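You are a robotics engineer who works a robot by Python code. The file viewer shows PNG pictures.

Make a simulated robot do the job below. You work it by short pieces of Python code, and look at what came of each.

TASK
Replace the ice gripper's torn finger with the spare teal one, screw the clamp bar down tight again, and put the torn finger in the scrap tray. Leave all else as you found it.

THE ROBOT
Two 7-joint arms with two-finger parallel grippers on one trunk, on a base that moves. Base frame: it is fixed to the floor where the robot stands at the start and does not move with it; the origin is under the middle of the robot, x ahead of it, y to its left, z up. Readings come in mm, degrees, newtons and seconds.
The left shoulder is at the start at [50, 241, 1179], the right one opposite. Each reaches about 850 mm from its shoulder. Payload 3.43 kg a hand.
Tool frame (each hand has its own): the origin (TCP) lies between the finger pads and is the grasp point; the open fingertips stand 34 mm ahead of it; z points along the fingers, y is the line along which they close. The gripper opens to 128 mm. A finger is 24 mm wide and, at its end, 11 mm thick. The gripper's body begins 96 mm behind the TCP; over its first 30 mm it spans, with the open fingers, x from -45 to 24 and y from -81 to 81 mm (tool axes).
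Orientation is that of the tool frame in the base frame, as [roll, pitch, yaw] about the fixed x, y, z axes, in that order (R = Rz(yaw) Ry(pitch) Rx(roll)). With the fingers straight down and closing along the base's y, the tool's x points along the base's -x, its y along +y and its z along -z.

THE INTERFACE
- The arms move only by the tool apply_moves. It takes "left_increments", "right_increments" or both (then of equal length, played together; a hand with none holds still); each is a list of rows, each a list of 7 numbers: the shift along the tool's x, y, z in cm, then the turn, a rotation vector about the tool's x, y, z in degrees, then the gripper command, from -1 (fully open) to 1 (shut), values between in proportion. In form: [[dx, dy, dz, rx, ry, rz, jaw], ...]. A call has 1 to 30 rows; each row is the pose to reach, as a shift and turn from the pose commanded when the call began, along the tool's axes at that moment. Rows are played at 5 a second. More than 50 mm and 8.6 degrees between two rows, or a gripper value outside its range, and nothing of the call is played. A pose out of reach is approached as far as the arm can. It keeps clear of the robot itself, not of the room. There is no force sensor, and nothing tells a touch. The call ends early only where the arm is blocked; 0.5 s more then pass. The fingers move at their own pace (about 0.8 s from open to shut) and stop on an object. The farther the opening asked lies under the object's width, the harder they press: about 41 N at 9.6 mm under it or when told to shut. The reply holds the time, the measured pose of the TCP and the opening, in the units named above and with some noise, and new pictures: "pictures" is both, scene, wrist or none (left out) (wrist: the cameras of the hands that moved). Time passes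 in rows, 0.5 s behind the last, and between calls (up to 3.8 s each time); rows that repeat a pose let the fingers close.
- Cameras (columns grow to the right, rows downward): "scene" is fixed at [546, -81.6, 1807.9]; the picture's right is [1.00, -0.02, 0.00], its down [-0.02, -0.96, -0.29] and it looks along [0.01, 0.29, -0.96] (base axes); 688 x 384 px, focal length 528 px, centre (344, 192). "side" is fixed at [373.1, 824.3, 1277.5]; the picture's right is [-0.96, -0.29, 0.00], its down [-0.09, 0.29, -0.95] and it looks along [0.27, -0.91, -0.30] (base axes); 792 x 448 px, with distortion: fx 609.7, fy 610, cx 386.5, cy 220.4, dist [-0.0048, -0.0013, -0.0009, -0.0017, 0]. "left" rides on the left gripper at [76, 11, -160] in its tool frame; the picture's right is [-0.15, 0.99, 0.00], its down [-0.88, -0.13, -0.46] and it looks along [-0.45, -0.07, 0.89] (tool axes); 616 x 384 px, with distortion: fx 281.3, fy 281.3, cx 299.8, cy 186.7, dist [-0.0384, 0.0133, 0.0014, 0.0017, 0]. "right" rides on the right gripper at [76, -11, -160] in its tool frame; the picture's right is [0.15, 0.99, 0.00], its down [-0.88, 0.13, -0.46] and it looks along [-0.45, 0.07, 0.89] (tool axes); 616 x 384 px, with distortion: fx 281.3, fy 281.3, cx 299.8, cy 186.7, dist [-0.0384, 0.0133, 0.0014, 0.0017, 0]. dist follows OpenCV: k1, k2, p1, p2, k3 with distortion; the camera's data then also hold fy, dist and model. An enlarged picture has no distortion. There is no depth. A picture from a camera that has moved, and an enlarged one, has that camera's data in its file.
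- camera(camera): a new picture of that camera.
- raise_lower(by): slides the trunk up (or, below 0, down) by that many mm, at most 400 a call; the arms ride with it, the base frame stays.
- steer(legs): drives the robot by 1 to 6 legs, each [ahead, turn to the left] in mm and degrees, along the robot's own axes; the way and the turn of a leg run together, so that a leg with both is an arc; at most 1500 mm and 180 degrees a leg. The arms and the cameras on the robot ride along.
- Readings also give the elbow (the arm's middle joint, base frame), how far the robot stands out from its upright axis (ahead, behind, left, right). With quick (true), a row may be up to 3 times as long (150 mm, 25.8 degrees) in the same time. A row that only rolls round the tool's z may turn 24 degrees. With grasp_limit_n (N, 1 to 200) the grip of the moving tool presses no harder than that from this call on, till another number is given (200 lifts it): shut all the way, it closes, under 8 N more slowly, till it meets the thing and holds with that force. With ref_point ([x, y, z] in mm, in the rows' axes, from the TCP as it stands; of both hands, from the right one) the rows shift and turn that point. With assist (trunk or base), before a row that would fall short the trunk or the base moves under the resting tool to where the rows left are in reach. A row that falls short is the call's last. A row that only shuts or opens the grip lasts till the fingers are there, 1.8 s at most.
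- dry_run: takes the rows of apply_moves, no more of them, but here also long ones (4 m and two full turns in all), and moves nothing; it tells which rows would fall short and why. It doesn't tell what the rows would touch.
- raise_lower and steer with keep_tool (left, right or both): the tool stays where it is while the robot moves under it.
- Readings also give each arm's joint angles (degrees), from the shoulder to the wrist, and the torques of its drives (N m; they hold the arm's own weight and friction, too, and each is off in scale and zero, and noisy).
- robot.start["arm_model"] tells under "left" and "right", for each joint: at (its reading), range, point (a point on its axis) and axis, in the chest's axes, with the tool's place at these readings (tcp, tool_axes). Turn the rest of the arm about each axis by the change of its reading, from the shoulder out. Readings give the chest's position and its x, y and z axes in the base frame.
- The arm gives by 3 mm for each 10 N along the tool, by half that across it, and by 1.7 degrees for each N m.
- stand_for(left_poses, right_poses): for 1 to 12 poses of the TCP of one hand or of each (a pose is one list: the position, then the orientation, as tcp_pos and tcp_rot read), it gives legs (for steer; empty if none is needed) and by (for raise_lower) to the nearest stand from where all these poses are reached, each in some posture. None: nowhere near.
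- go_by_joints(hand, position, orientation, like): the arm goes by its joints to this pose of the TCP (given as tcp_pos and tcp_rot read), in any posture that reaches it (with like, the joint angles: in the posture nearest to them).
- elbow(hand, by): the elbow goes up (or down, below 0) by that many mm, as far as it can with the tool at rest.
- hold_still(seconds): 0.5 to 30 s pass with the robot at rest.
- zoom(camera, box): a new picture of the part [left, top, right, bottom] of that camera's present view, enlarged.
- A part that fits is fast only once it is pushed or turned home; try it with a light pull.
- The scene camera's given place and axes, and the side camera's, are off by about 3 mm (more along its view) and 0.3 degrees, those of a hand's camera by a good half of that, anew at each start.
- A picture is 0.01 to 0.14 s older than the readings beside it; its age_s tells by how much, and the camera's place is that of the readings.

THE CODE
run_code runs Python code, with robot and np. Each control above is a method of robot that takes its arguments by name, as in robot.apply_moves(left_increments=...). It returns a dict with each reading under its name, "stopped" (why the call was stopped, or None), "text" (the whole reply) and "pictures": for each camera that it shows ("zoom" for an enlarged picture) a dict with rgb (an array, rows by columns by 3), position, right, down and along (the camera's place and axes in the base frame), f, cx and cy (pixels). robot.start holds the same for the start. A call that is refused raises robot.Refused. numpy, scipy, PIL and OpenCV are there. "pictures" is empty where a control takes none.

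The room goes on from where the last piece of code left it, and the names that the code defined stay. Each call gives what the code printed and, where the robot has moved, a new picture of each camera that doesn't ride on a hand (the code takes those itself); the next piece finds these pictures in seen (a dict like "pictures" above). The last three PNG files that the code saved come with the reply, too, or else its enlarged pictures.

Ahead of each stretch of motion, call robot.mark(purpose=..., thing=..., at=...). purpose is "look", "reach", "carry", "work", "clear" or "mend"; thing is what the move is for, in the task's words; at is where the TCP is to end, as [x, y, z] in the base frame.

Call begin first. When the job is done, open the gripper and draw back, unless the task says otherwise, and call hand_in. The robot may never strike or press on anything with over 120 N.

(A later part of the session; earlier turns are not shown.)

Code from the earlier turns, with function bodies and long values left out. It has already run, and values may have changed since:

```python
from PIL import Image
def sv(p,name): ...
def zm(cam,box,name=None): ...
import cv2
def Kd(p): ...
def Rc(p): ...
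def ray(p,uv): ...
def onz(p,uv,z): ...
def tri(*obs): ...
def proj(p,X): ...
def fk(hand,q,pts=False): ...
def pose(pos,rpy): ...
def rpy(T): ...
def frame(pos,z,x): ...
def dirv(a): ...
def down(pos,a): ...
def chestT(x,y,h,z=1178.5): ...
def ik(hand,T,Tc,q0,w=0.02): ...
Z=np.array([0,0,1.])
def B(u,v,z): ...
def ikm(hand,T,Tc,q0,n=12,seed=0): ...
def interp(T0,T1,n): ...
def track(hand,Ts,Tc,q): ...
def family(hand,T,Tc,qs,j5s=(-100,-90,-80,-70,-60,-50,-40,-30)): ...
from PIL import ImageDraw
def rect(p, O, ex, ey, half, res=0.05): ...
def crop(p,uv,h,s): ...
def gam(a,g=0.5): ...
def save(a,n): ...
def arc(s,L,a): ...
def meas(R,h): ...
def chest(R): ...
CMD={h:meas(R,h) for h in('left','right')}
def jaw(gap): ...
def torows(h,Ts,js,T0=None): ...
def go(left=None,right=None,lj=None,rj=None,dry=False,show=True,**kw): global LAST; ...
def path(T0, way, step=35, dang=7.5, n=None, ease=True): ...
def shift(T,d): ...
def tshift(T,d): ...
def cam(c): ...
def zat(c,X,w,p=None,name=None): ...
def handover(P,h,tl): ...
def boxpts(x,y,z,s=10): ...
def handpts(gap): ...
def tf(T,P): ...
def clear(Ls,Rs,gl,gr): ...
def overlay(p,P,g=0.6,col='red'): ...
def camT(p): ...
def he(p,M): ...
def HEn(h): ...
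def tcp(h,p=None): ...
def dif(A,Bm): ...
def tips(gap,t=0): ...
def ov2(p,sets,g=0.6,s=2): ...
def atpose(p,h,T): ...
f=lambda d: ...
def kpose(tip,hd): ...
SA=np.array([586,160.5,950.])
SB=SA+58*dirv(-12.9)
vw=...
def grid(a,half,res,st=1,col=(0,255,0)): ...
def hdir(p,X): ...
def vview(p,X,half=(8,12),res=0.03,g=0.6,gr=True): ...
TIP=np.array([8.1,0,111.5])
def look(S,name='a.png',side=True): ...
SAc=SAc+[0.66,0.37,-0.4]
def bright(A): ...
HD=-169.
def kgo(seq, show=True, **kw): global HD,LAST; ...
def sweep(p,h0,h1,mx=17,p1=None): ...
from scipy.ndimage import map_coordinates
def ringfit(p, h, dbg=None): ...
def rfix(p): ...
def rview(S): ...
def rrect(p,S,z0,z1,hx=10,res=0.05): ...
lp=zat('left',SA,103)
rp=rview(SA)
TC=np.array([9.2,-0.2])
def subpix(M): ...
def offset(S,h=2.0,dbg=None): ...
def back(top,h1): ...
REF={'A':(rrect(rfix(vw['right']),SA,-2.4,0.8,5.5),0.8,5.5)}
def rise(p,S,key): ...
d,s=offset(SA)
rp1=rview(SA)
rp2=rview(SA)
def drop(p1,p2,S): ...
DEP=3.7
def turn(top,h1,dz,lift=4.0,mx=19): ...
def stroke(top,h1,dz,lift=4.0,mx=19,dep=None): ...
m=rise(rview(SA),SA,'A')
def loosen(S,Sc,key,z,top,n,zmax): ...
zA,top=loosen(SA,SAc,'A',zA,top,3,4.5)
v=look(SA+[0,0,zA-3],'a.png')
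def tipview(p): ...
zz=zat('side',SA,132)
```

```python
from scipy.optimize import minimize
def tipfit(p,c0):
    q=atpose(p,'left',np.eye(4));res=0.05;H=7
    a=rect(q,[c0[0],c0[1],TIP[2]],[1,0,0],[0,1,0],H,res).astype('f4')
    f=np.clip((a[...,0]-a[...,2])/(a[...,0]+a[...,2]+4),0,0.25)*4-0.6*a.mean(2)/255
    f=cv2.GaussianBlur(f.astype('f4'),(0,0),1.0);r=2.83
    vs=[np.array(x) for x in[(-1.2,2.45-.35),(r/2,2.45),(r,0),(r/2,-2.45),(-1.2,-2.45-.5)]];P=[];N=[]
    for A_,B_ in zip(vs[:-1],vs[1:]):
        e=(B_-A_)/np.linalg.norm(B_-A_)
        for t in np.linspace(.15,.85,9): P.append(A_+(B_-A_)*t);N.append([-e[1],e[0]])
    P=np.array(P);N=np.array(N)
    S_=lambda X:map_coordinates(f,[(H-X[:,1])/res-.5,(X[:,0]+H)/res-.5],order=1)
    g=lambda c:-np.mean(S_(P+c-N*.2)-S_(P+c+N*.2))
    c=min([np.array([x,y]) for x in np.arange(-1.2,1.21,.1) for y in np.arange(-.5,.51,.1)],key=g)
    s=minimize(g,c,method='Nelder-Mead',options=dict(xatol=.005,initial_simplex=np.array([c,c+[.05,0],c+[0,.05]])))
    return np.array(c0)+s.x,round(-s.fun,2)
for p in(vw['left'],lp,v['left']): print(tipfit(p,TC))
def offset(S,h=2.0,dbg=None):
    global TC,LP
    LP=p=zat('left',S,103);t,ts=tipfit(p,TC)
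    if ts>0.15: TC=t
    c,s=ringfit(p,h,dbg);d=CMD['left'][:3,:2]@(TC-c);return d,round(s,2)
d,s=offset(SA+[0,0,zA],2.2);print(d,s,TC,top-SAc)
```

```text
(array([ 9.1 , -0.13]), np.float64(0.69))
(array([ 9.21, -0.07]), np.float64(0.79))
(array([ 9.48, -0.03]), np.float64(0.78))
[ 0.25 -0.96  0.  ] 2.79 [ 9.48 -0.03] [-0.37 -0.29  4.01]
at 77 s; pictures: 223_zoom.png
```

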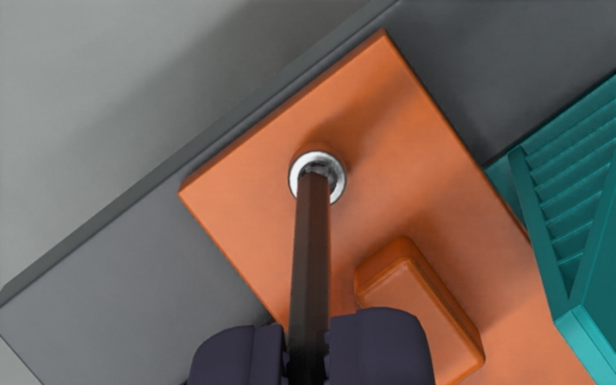

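```python
SAc=SAc+[0,0.2,0]
def stroke(top,mid,h1,dz,lift=4.0,mx=19,dep=None,hov=1.6):
    dep=dep or DEP;top=np.array(top,float);mid=np.array([mid[0],mid[1],top[2]]);h0=HD
    seq=[(top+[0,0,0.7],h0),(top+[0,0,-1.2],h0),(top+[0,0,-dep],h0),(top+[0,0,-dep],h0)]
    sw=sweep(mid-[0,0,dep],h0,h1,mx,mid+[0,0,dz-dep]);seq+=sw
    if lift: seq+=[(mid+[0,0,dz-dep],h1),(mid+[0,0,dz-0.5],h1),(mid+[0,0,dz+lift],h1)]
    return kgo(seq,quick=True,show=False)
r=stroke(top-d,SAc,82,0.6);m=rise(rview(SA),SA,'A');print(m,r['left_joint torques'])
v=look(SA+[0,0,m[0]-3],'a.png')
```

```text
(4.24, -0.07, 0.94) [12.39, 4.11, 4.24, -4.23, 0.06, 0.14, -0.11]
at 82 s; pictures: scene, side, a.png
```

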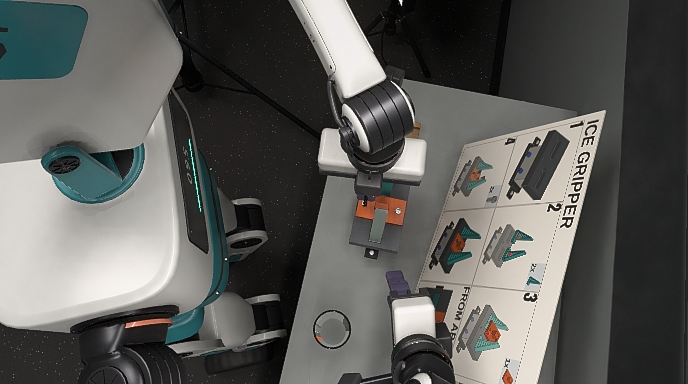

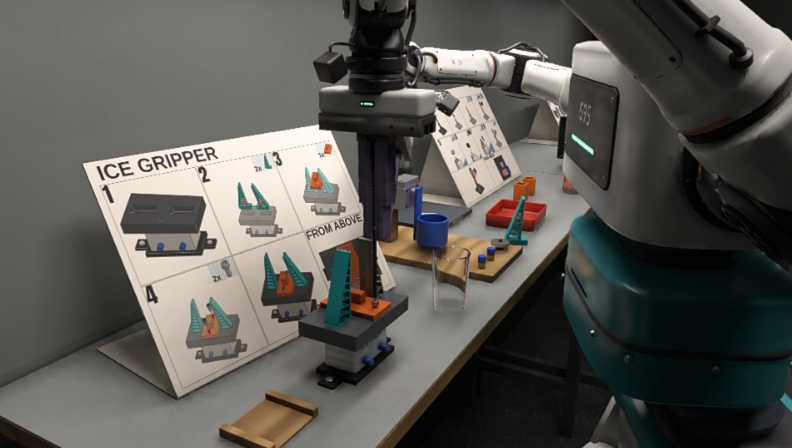

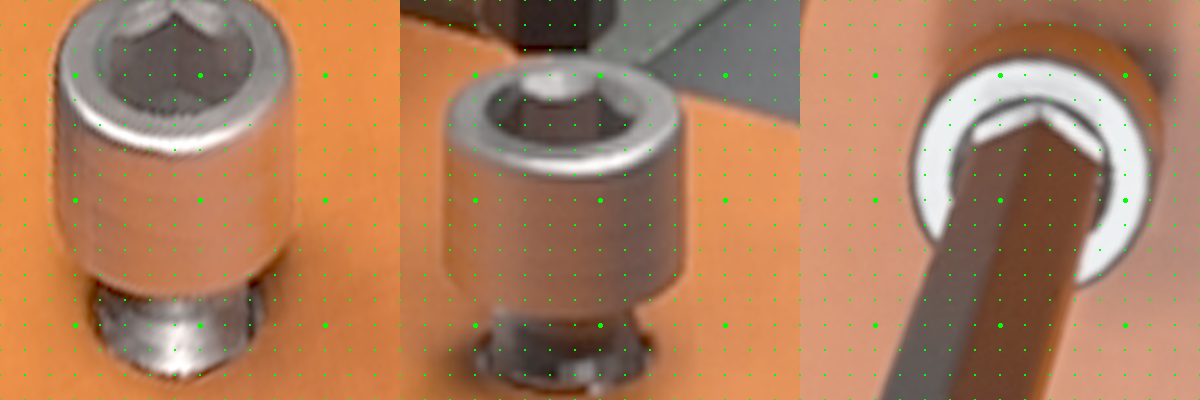

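```python
SBc=SAc+58*dirv(-12.9)
robot.mark(purpose='carry',thing='hex key to the far screw',at=kpose(SBc+[0,0,2],-188)[:3,3].tolist())
t0=tf(CMD['left'],TIP)
from scipy.interpolate import PchipInterpolator
def kpath(pts,ts,h1,n):
    f=PchipInterpolator(ts,np.array([tf(CMD['left'],TIP)]+pts));sw=sweep([0,0,0],HD,h1,abs(h1-HD)/(n-1)+.01)
    return [(f((i+1)/len(sw)),h) for i,(_,h) in enumerate(sw)]
seq=kpath([SAc+[2,0,20],(SAc+SBc)/2+[0,0,24],SBc+[-2,0,19],SBc+[0,0,4]],[0,.2,.48,.74,1],-188,14)
print(len(seq),np.abs(np.diff([HD]+[h for _,h in seq])).max())
R=kgo(seq+[(SBc+[0,0,2.2],-188)],quick=True)
d,s=offset(SB,2.4);print(d,s,TC)
v=look(SB,'a.png');rpB=rview(SB);sv(rpB,'b.png')
```

```text
14 20.610687022900805
hd -188 err [ 1.17 -0.38  0.25  0.21  0.07  0.1 ] gap 3.8 q [ 103.5    0.4  -85.    75.8  -78.    98.2 -123.3] tq [14.7   0.63  5.67 -1.58 -0.01 -0.01 -0.02]
[ 0.47 -1.24  0.  ] 2.62 [ 9.58 -0.26]
at 85 s; pictures: scene, side, a.png, b.png
```

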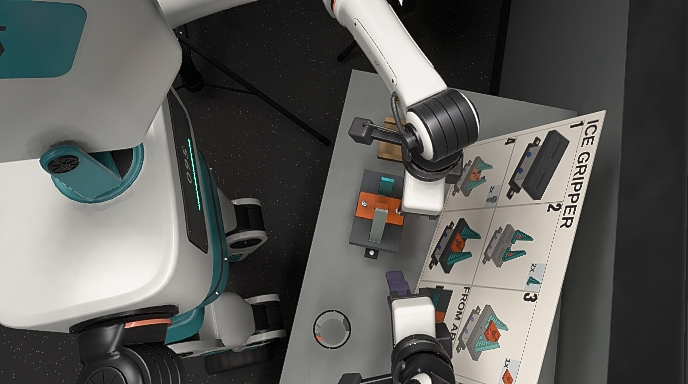

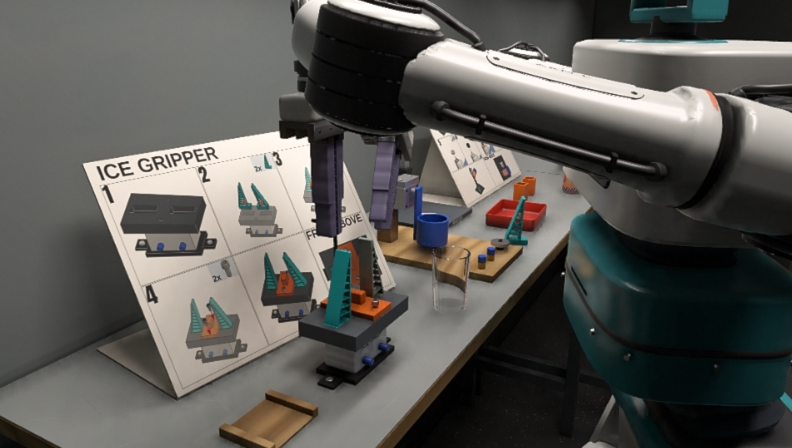

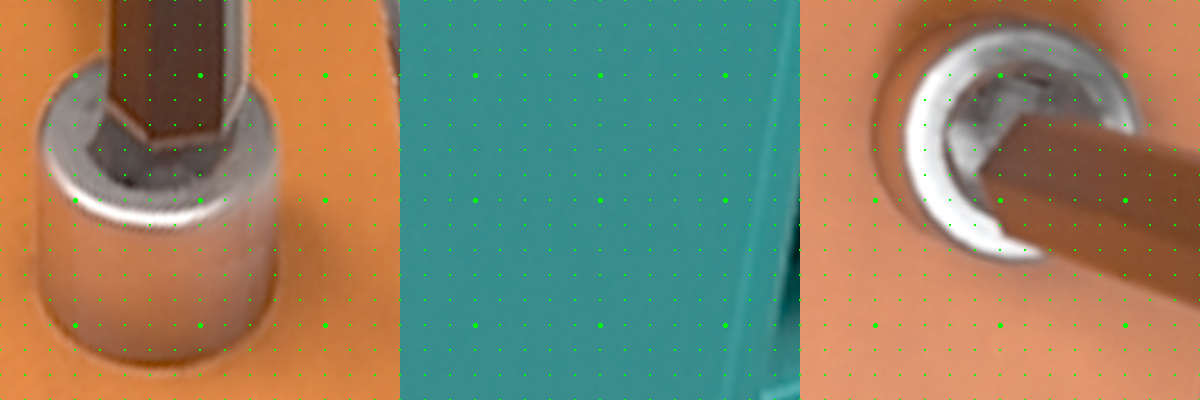

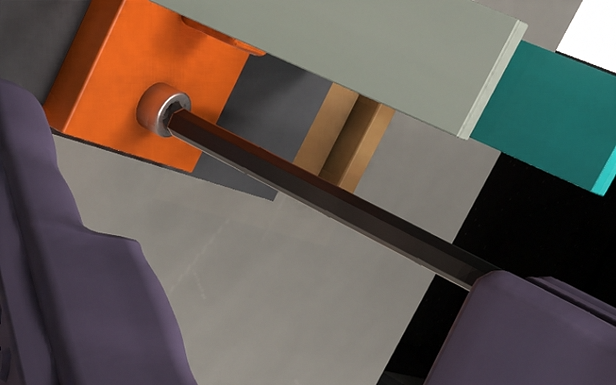

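```python
REF['B']=(rrect(rpB,SB,-2.4,0.6,6.5),0.6,6.5);print(rise(rpB,SB,'B'))
robot.mark(purpose='work',thing='far screw: loosen',at=kpose(SBc-[0,0,3.7],85)[:3,3].tolist())
SBc[2]-=0.3
topB=SBc-d
R=kgo([(topB+[0,0,0.8],-188),(topB+[0,0,-1.2],-188),(topB+[0,0,-DEP],-188),(topB+[0,0,-DEP],-188),(topB+[0,0,-DEP],-184),(topB+[0,0,-DEP],-180.5)])
print(drop(rpB,rview(SB),SB))
v=look(SB,'a.png',side=False)
```

```text
(-0.0, 0.0, 1.0)
hd -180.5 err [ 0.46  0.12  0.05 -0.5  -0.2  -0.1 ] gap 3.8 q [ 103.2    1.7  -85.5   77.7  -78.1   97.  -115.6] tq [13.79  1.57  5.76 -0.54  0.51  0.59  0.  ]
(0.09, -1.4, 0.81)
at 87 s; pictures: scene, side, a.png
```

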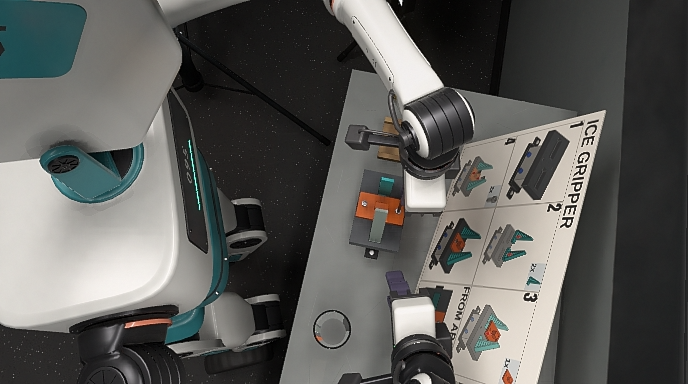

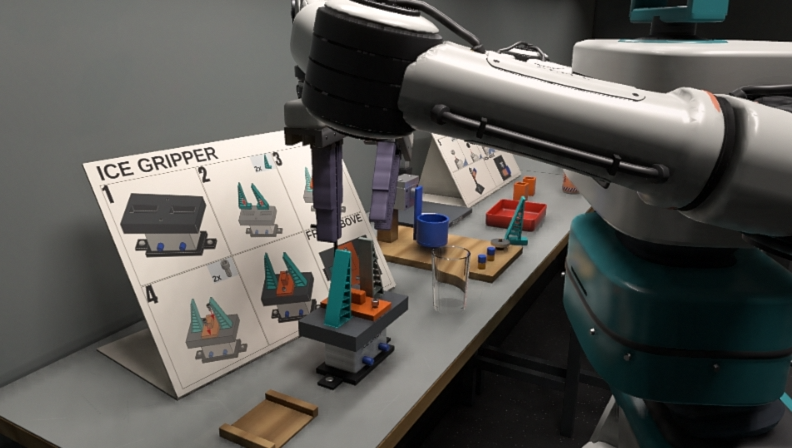

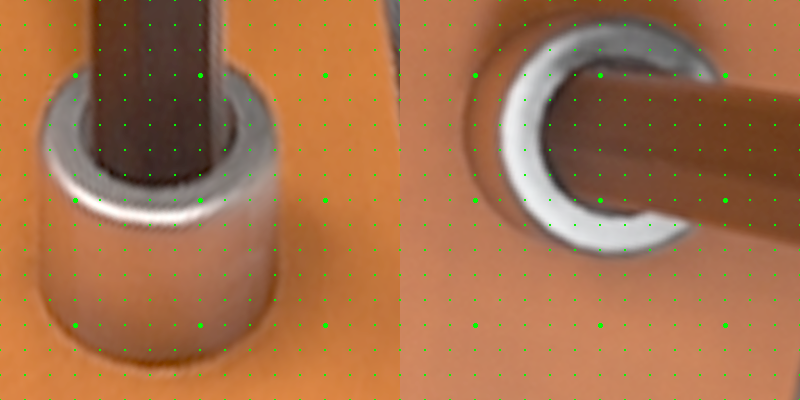

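```python
def depth(S):
    p=zat('left',S,103);c,s=ringfit(p,-3);c2,_=ringfit(p,-1)
    return round(float(3+(c[0]-TC[0])/(c[0]-c2[0])*-2),2),c-TC
print(depth(SB))
p2=rview(SB)
save(np.hstack([grid(gam(rrect(p,SB,60,90,20,0.06),.7),(20,15),0.06,5) for p in(rpB,p2)]),'a.png')
```

```text
(3.52, array([-0.12, -0.2 ]))
at 87 s; pictures: a.png
```

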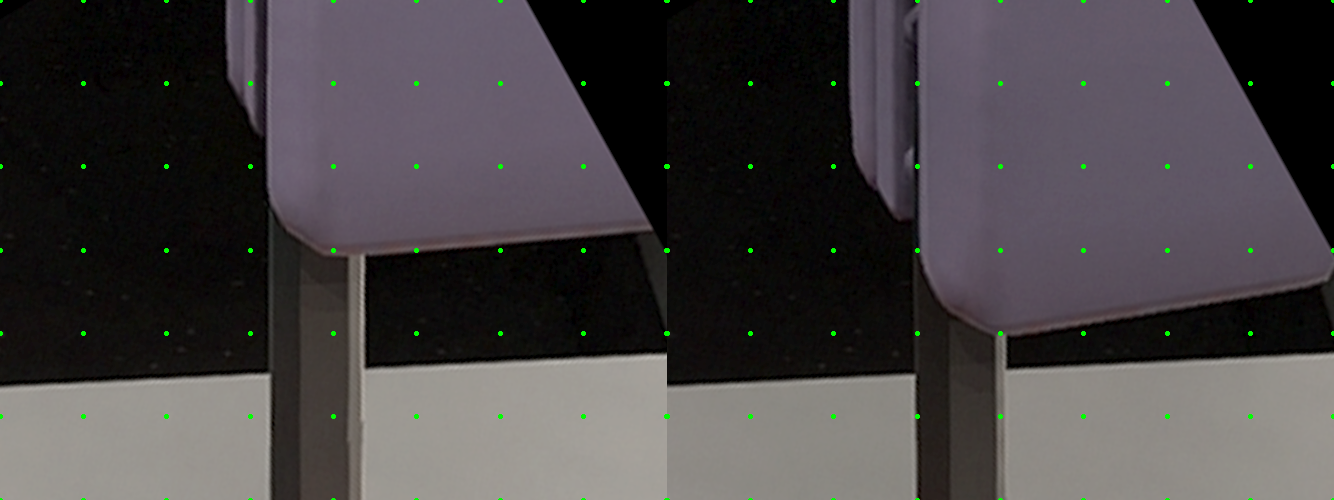

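```python
SBc[:2]+=-0.25*d[:2]
R=turn(SBc,85,0.72);m=rise(rview(SB),SB,'B');print('rise',m);zB=m[0]
def back(top,h1):
    top=np.array(top,float)
    return kgo(sweep(top+[0,0,3.8],HD,h1,24,top+[0,0,2.4])+[(top+[0,0,1.7],h1),(top+[0,0,1.6],h1)],quick=True,show=False)
def loosen(S,Sc,key,z,ends,h0=-218):
    for h1 in ends:
        top=Sc+[0,0,z]
        back(top,h0)
        d,s=offset(S+[0,0,z],1.9)
        if s<2.3 or np.linalg.norm(d)>1.5: print('check offset',d,s);break
        r=stroke(top-0.7*d,top-0.2*d,h1,(h1-h0)/360);m=rise(rview(S),S,key);print('offset',d[:2],s,'TC',TC,'rise',m,'step',round(m[0]-z,2),'gap',r['left_finger_gap'],r['left_joint angles'][6])
        Sc[:2]-=0.3*d[:2]
        step=m[0]-z;z=m[0]
        if r['stopped'] or abs(step-0.83)>0.3: break
    return z
if abs(zB-0.73)<0.3: zB=loosen(SB,SBc,'B',zB,[85,85,85,100])
v=look(SB+[0,0,zB-3],'a.png',side=False)
```

```text
rise (0.61, 0.07, 0.99)
offset [-0.9  0.6] 2.83 TC [ 9.73 -0.25] rise (1.33, 0.18, 0.97) step 0.72 gap 3.8 142.5
offset [-0.84  0.5 ] 2.83 TC [10.06 -0.4 ] rise (2.16, 0.04, 0.95) step 0.83 gap 3.8 143.7
offset [ 0.04 -0.71] 2.77 TC [ 9.73 -0.26] rise (2.99, 0.23, 0.92) step 0.83 gap 3.8 144.1
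offset [-0.89  0.64] 2.81 TC [10.86 -0.26] rise (4.06, 0.38, 0.9) step 1.07 gap 3.8 158.8
at 125 s; pictures: scene, side, a.png
```

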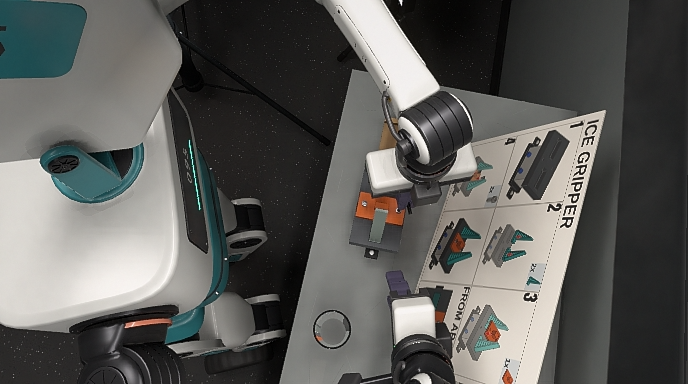

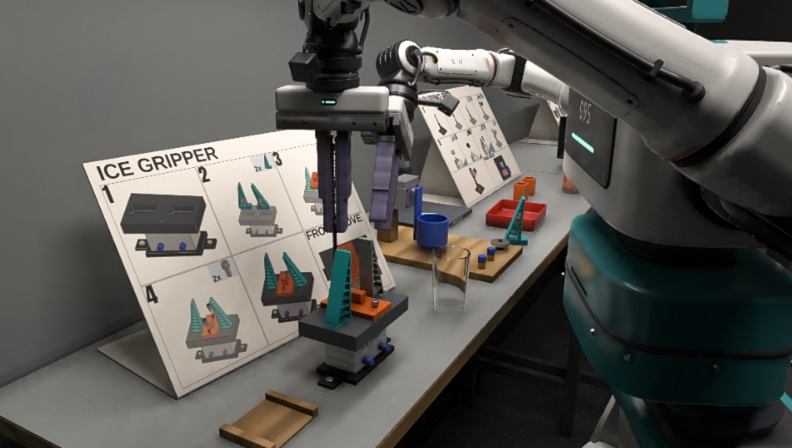

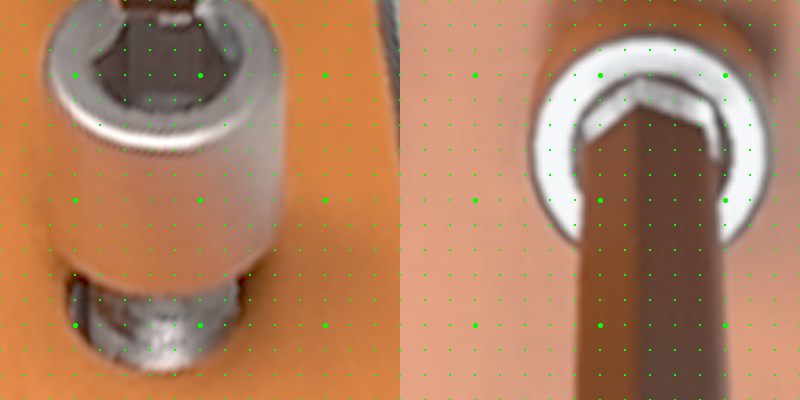

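```python
C=np.array([613.8,155.6,0]);HU=-12.9;U=dirv(HU);V=dirv(HU+90);TB=pose(C,[0,0,HU])
TIPold=TIP.copy()
HB=HU+270
Tbar=down(B(0,0,938.8+34),HB)
t0=tf(CMD['left'],TIP)
Tlwait=kpose(B(-10,250,1030),85)
pl=path(CMD['left'],[kpose(t0+[3,0,30],98),kpose(B(42,25,1040),94),kpose(B(25,130,1050),90),Tlwait],step=32)
pr=path(CMD['right'],[frame(B(15,-85,1050),V*0.2-Z,dirv(235)),down(B(0,-15,1030),HB),shift(Tbar,[0,0,28])],step=25)
k=5;pr=[CMD['right']]*k+pr
print(len(pl),len(pr));print(clear(pl,pr,4,94))
go(left=pl,right=pr+[Tbar,shift(Tbar,[0,0,110]),down(B(-15,-125,1080),HB),down(B(-15,-125,895.5),HB)],dry=True);
```

```text
11 20
[[ 64.  75.  96. 120. 155. 196. 229. 256. 268. 274. 276. 260. 245. 230. 208. 185. 169. 157. 150. 145.]
 [ 34.  57.  85.  97. 102. 116. 137. 158. 177. 193. 207. 207. 207. 207. 207. 207. 207. 207. 207. 207.]
 [ 49.  49.  49.  49.  49.  49.  46.  43.  39.  34.  28.  23.  19.  18.  24.  31.  36.  35.  36.  22.]]
every row is in reach
at 125 s; pictures: scene, side
```

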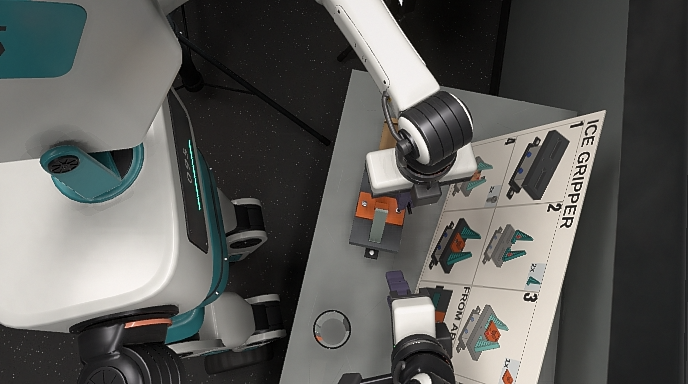

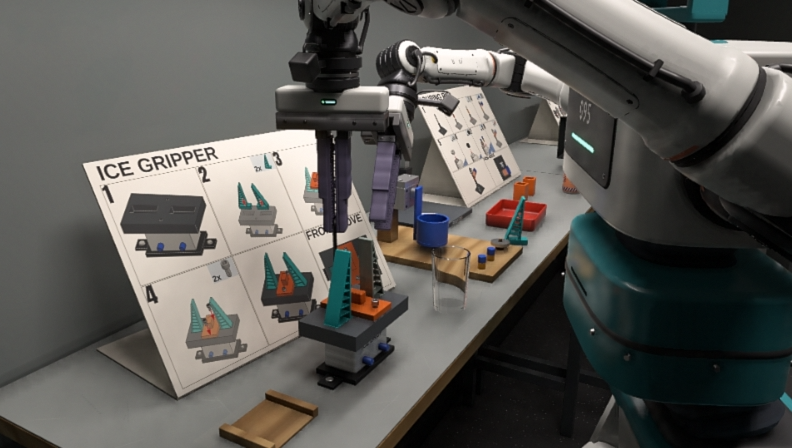

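```python
pr=path(CMD['right'],[frame(B(12,-92,1058),V*0.15-Z,dirv(242)),down(B(0,-20,1035),HB),shift(Tbar,[0,0,22])],step=25)
pr=[CMD['right']]*3+pr
print(clear(pl,pr,4,94).min(1))
robot.mark(purpose='reach',thing='clamp bar',at=Tbar[:3,3].tolist())
R=go(left=pl,right=pr,rj=np.interp(np.arange(len(pr)),[2,8],[jaw(28),jaw(94)]).tolist());HD=85.
rb0=zat('right',B(0,0,945),170,name='a.png')
def bpts(u,v,z): return np.array([B(a,b,c) for a in np.atleast_1d(u) for b in np.atleast_1d(v) for c in np.atleast_1d(z)])
def rclean(p,h='right'): return atpose(p,h,CMD[h])
save(grid(rect(rclean(rb0),B(0,0,945.2),U,V,(55,35),0.08),(55,35),0.08,5),'a.png')
sb0=zat('side',B(0,0,970),200,name='b.png')
save(grid(rect(rclean(rb0),B(0,0,937.3),U,V,(55,75),0.125),(55,75),0.125,5),'c.png')
```

```text
[64. 34. 16.]
left pos [ 658.7  394.6 1141.4] err [-0.46  1.15 -0.1 ] rot err [ 0.1  -0.01 -0.  ] gap 3.8 
   q [ 125.7   30.6 -108.4   80.6  -60.5   96.2  119.3] tq [14.66 -1.65  5.39 -3.22  0.03  0.01 -0.06]
right pos [614.6 153.1 992.9] err [ 0.8 -2.5 -1.9] rot err [ 0.02  0.1  -0.2 ] gap 93.5 
   q [ 104.2   22.   -96.9  104.6  -77.5   85.3 -163.3] tq [13.23  1.52  7.23  0.04 -0.09 -0.01  0.18]
at 129 s; pictures: scene, side, a.png, b.png, c.png
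```

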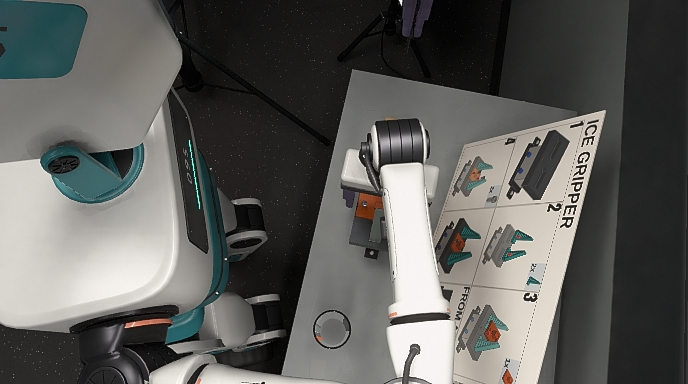

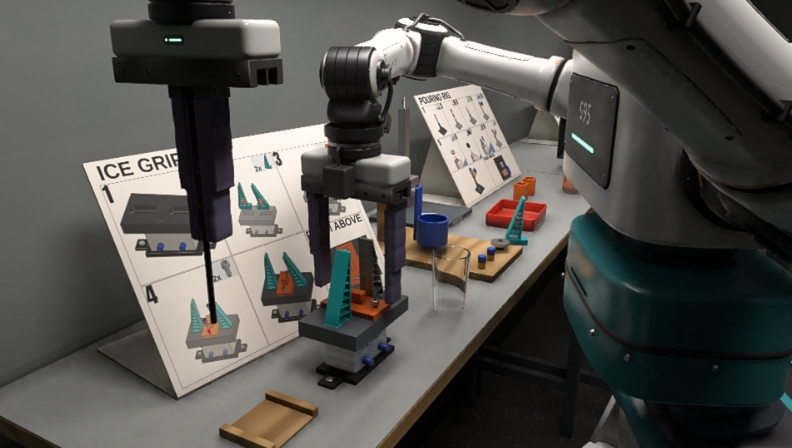

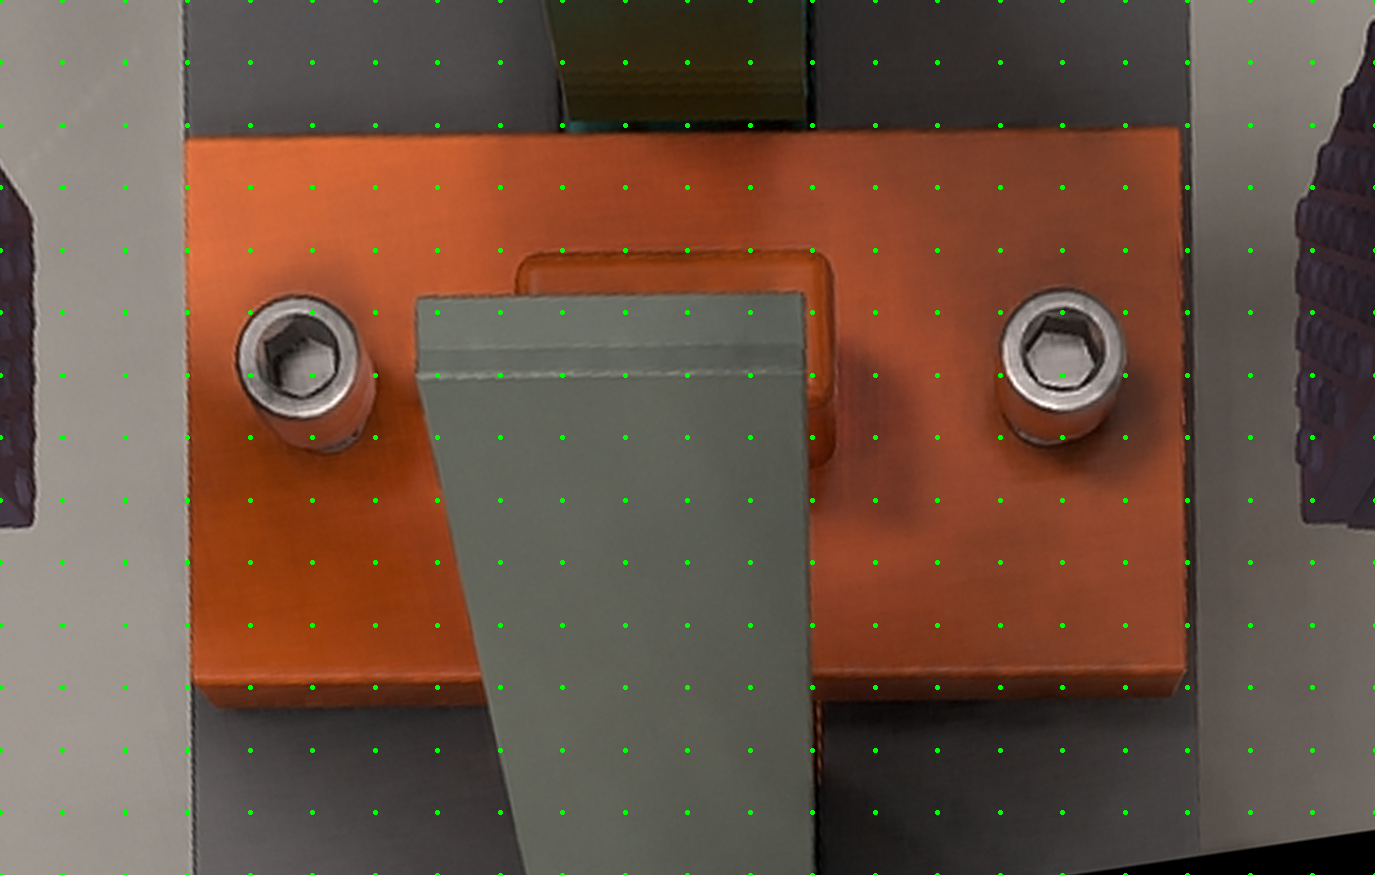

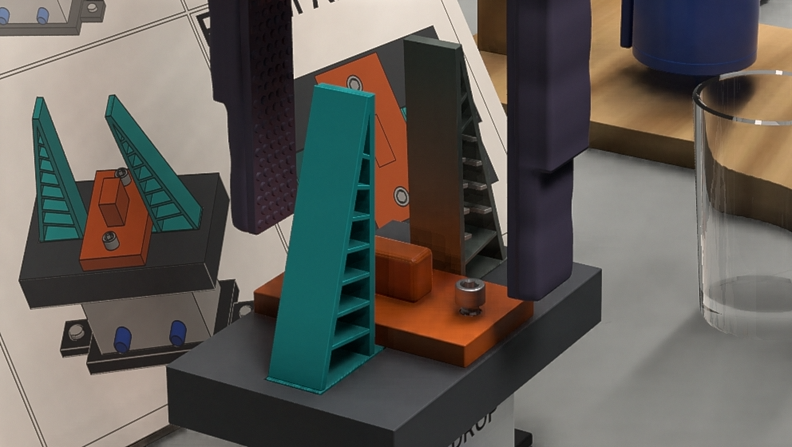

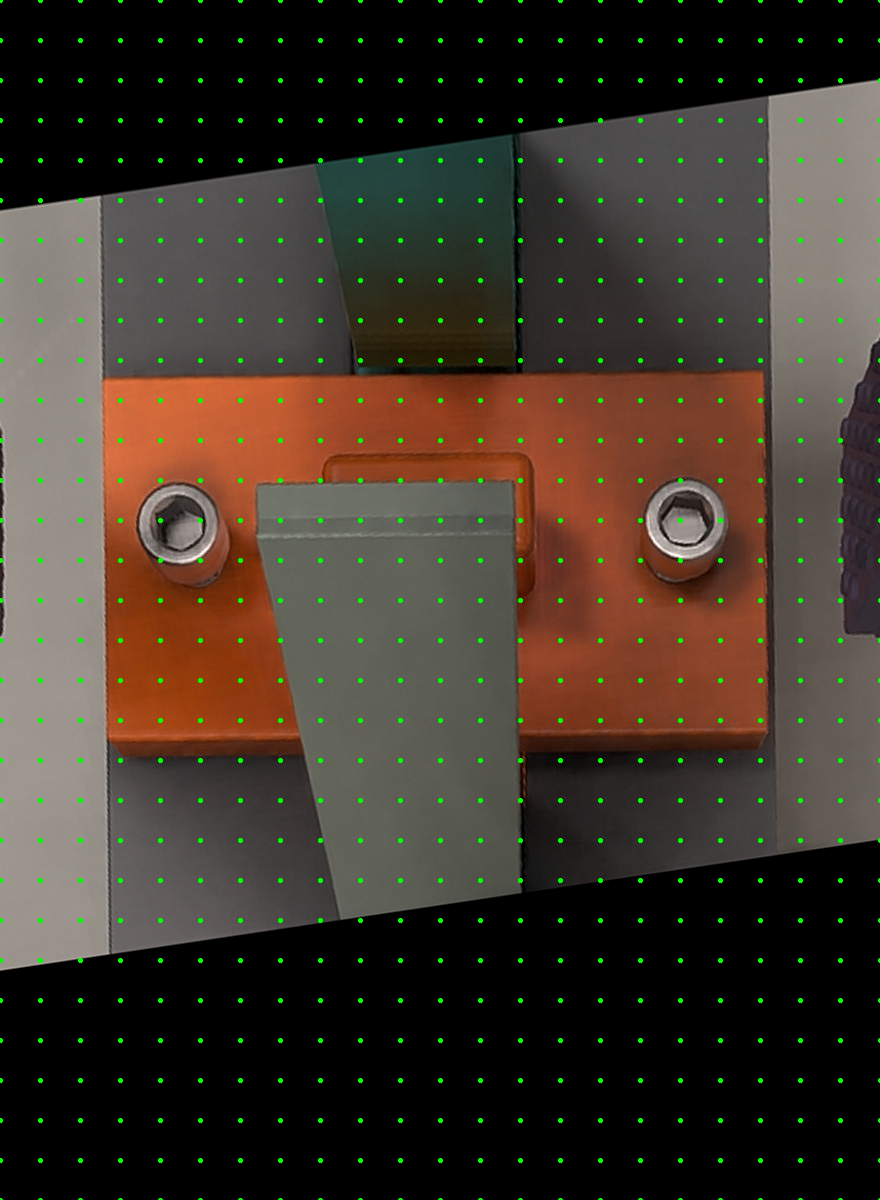

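```python
HB=257.5
Tbar=down(B(0.5,1.8,939.6+34),HB)
R=go(right=[shift(Tbar,[0,0,10]),shift(Tbar,[0,0,2]),Tbar,Tbar,Tbar],rj=[jaw(91),jaw(88),jaw(86),jaw(86),jaw(60)],grasp_limit_n=25)
rb1=zat('right',B(0,0,945),170); sb1=zat('side',B(0,0,950),132)
robot.mark(purpose='carry',thing='clamp bar',at=B(-15,-125,896).tolist())
R=go(right=[shift(Tbar,[0,0,2]),shift(Tbar,[0,0,7]),shift(Tbar,[0,0,18]),shift(Tbar,[0,0,34]),shift(Tbar,[0,0,45])])
rb2=zat('right',B(0,0,990),200); sb2=zat('side',B(0,0,975),200,name='b.png')
save(np.vstack([rb1['rgb'],rb2['rgb']]),'a.png')
```

```text
right pos [614.8 157.1 973.8] err [ 0.11 -0.14  0.2 ] rot err [-0.05  0.22 -0.1 ] gap 79.7 
   q [ 102.2   21.4  -98.2  104.3  -79.7   83.7 -163.5] tq [12.99  0.52  7.04  0.07 -0.07  0.09  0.16]
right pos [ 615.8  157.2 1018.2] err [ 1.11 -0.04 -0.4 ] rot err [-0.05  0.22 -0.1 ] gap 79.7 
   q [ 105.9   21.5  -94.3  102.9  -75.    88.3 -164.5] tq [13.29  0.76  7.27 -0.56 -0.09  0.12  0.18]
at 133 s; pictures: scene, side, b.png, a.png
```

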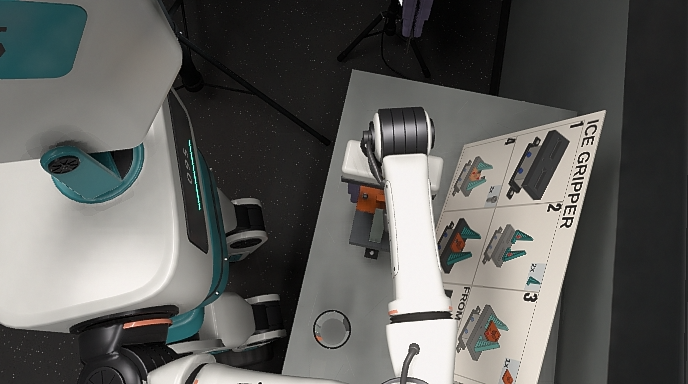

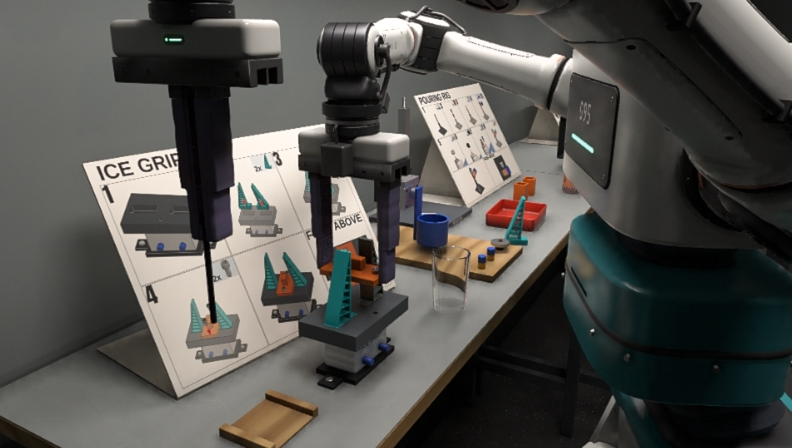

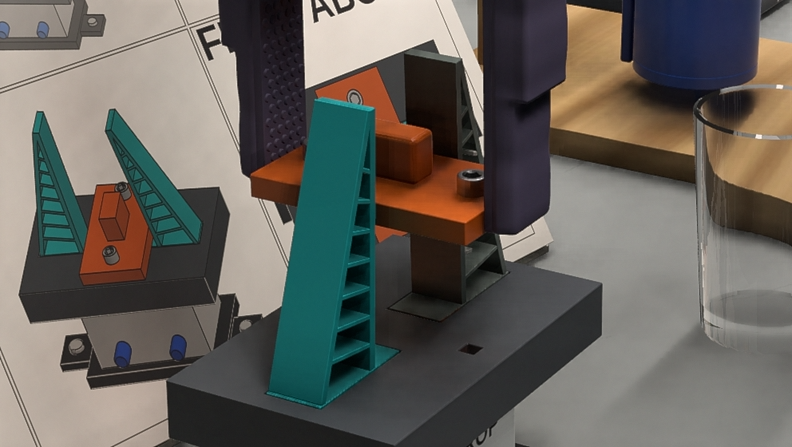

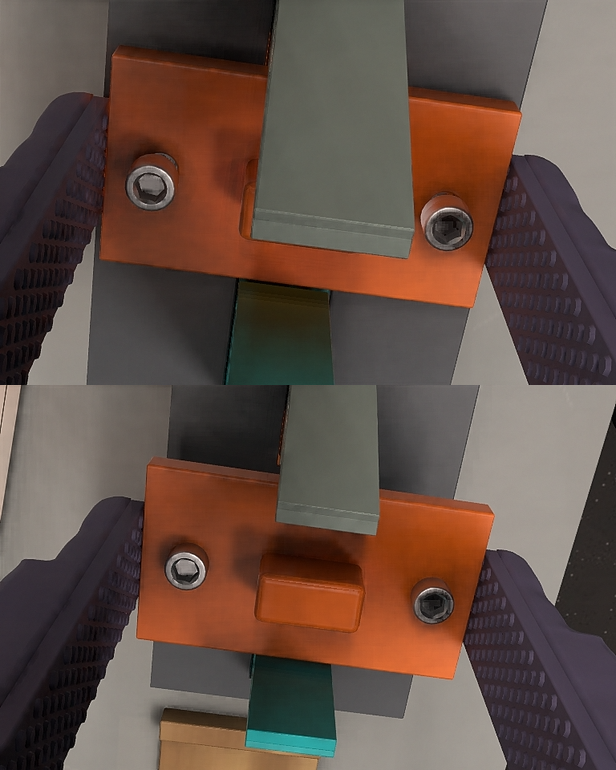

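```python
q=rclean(rb2)
def loc(X): return tf(np.linalg.inv(TB),X)
for n,uv,z in [('torn in R',(277,521-385),1024.5),('torn in L',(377,534-385),1024.5),('teal in',(248,729-385),1024.5),('teal in',(336,739-385),1024.5),('teal out',(247,746-385),1024.5),('bar -v',(148,464-385),990.2),('bar -v',(494,514-385),990.2),('bar +v',(137,637-385),990.2),('bar +v',(454,679-385),990.2)]:
    print(n,loc(onz(q,uv,z)))
save(np.hstack([grid(gam(rect(q,B(0,0,1024.5),U,V,(20,35),0.08),.7),(20,35),0.08,5),grid(gam(rect(q,B(0,0,990.2),U,V,(45,35),0.08),.7),(45,35),0.08,5)]),'a.png')
sh=zat('side',B(-15,0,937),132);save(grid(gam(rect(sh,B(-15,0,937.3),U,V,(30,45),0.1),.6),(30,45),0.1,5),'b.png')
```

```text
torn in R [   9.69  -23.2  1024.5 ]
torn in L [  -9.23  -23.58 1024.5 ]
teal in [   9.41   22.93 1024.5 ]
teal in [  -9.34   22.52 1024.5 ]
teal out [   9.1    27.19 1024.5 ]
bar -v [ 39.19 -20.45 990.2 ]
bar -v [-39.34 -21.11 990.2 ]
bar +v [ 38.82  22.54 990.2 ]
bar +v [-40.24  22.01 990.2 ]
at 133 s; pictures: a.png, b.png
```

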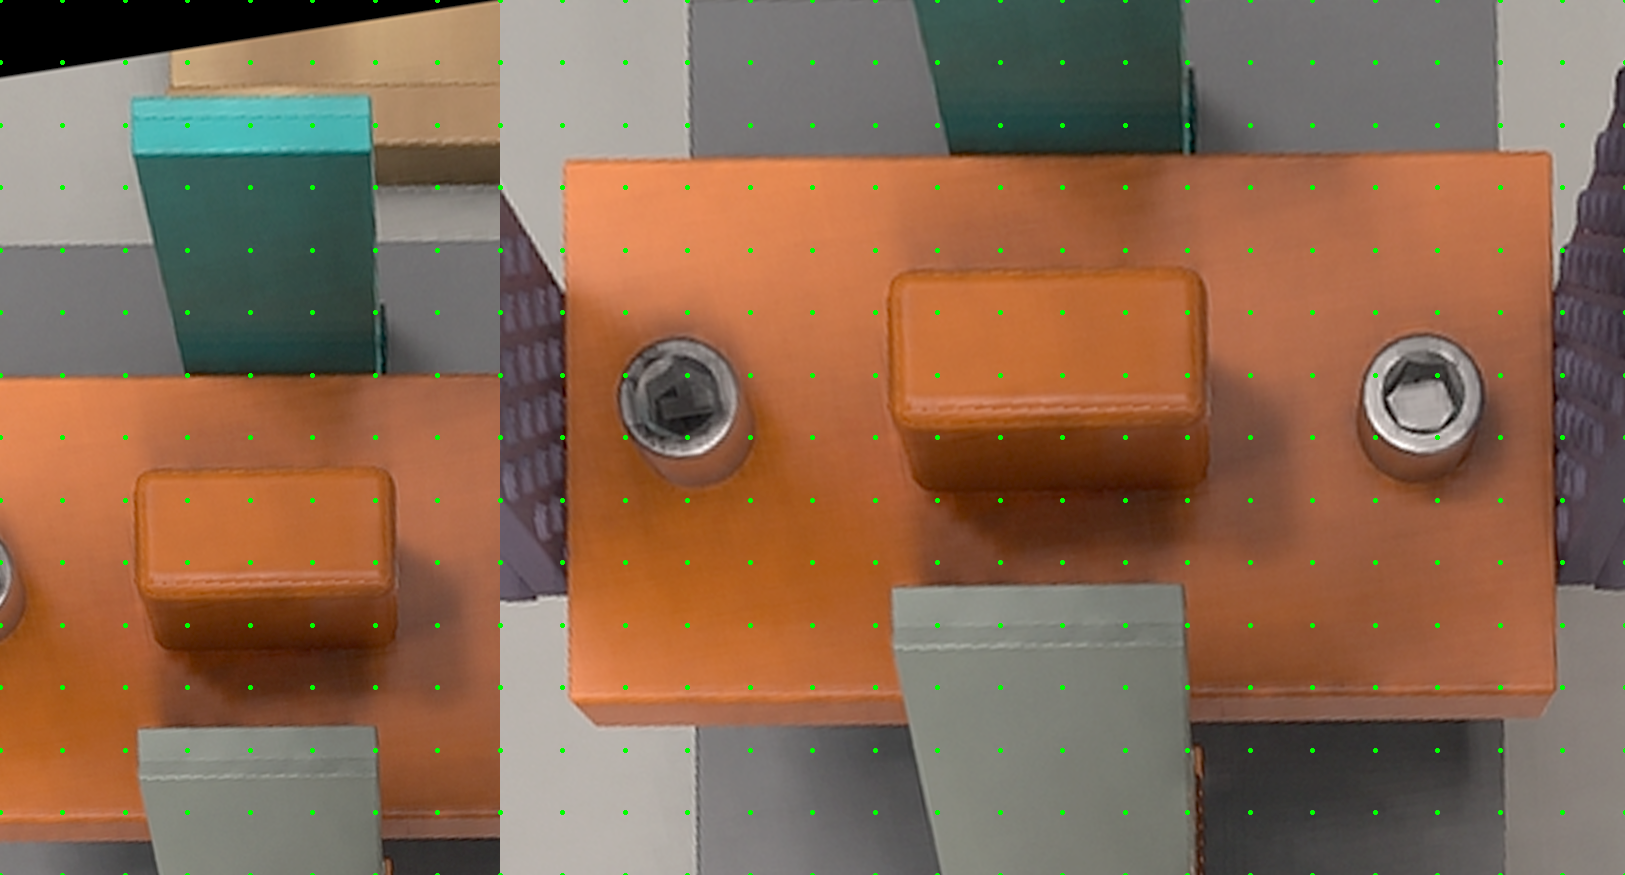

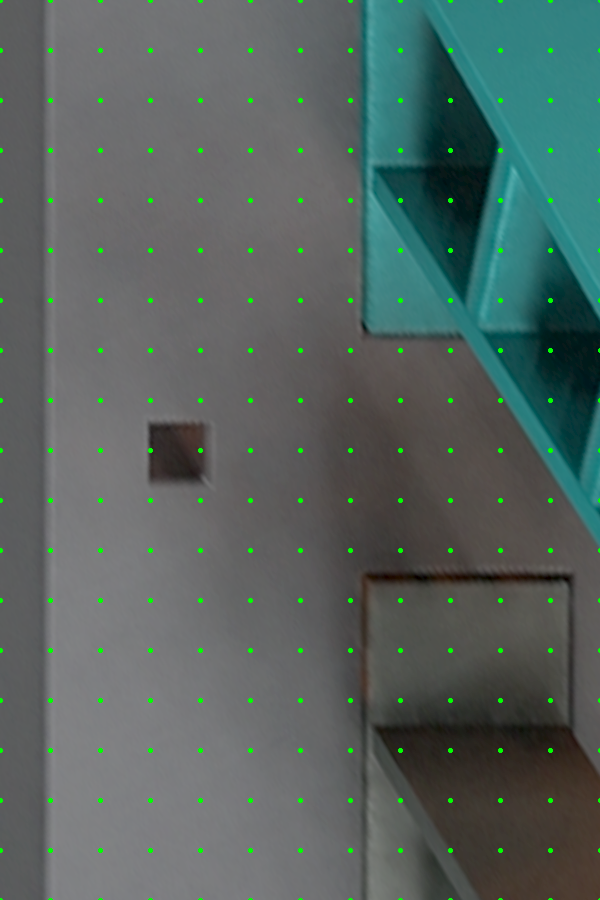

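```python
Tup=shift(Tbar,-1.0*V)
Tset=down(B(-15,-125,860+2.3+34),HB)
pr=[shift(Tup,[0,0,z]) for z in(54,66,78,90,102)]
pr+=path(pr[-1],[shift(Tup,[0,0,116]-25*V),down(B(-12,-95,1078),HB),shift(Tset,[0,0,110]),shift(Tset,[0,0,14])],step=28,ease=False)
print(np.array([loc(T[:3,3]) for T in pr]).round(0).T)
R=go(right=pr)
rb3=zat('right',Tset[:3,3]-Z*15,260,name='a.png'); sb3=zat('side',B(-10,-60,930),260,name='b.png')
```

```text
[[   0.    0.    0.    0.    0.    1.   -3.   -9.  -13.  -14.  -15.  -15.  -15.  -15.  -15.]
 [   1.    1.    1.    1.    1.  -23.  -52.  -81. -100. -114. -124. -125. -125. -125. -125.]
 [1028. 1040. 1052. 1064. 1076. 1090. 1088. 1083. 1075. 1052. 1021.  993.  966.  939.  910.]]
right pos [570.7  37.5 910.7] err [-0.57  0.4   0.4 ] rot err [-0.08  0.12 -0.1 ] gap 79.7 
   q [  96.6   44.  -103.8  128.6  -91.8   79.9 -161. ] tq [10.38  0.75  6.64  1.68 -0.11  0.01  0.17]
at 136 s; pictures: scene, side, a.png, b.png
```

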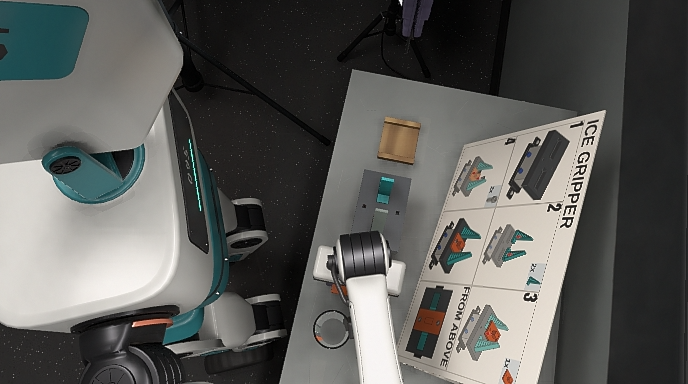

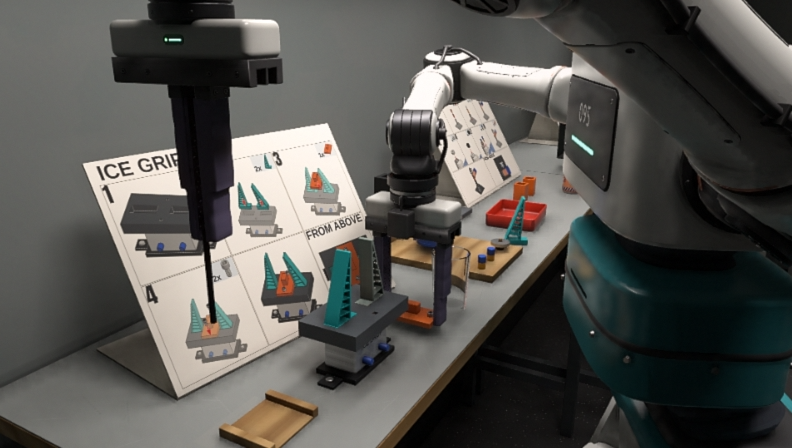

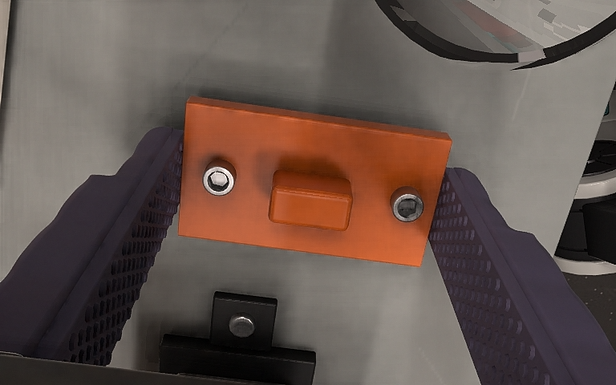

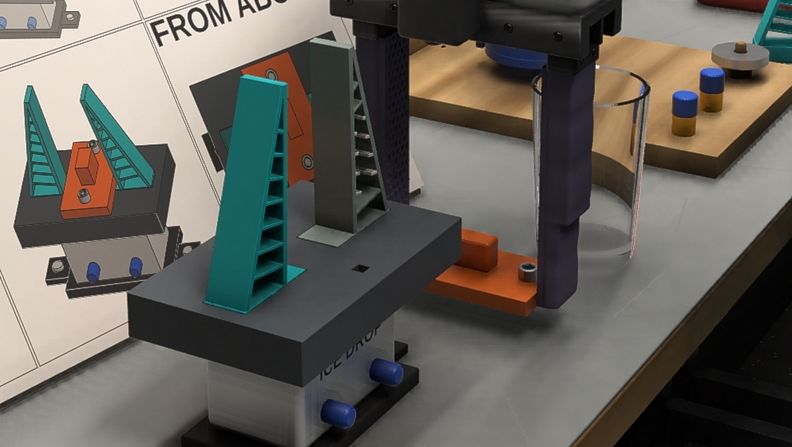

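```python
plate0=zat('scene',B(0,0,937),150,name='a.png')
R=go(right=[shift(Tset,[0,0,6]),shift(Tset,[0,0,2]),shift(Tset,[0,0,0])])
sb4=zat('side',B(-35,-125,868),132,name='b.png')
```

```text
right pos [570.5  35.5 896.6] err [-0.77 -1.6   0.3 ] rot err [-0.05  0.22 -0.1 ] gap 79.7 
   q [  94.9   43.9 -104.9  128.4  -94.2   78.8 -160.6] tq [10.5  -0.06  6.59  1.29 -0.06  0.12  0.17]
at 137 s; pictures: scene, side, a.png, b.png
```

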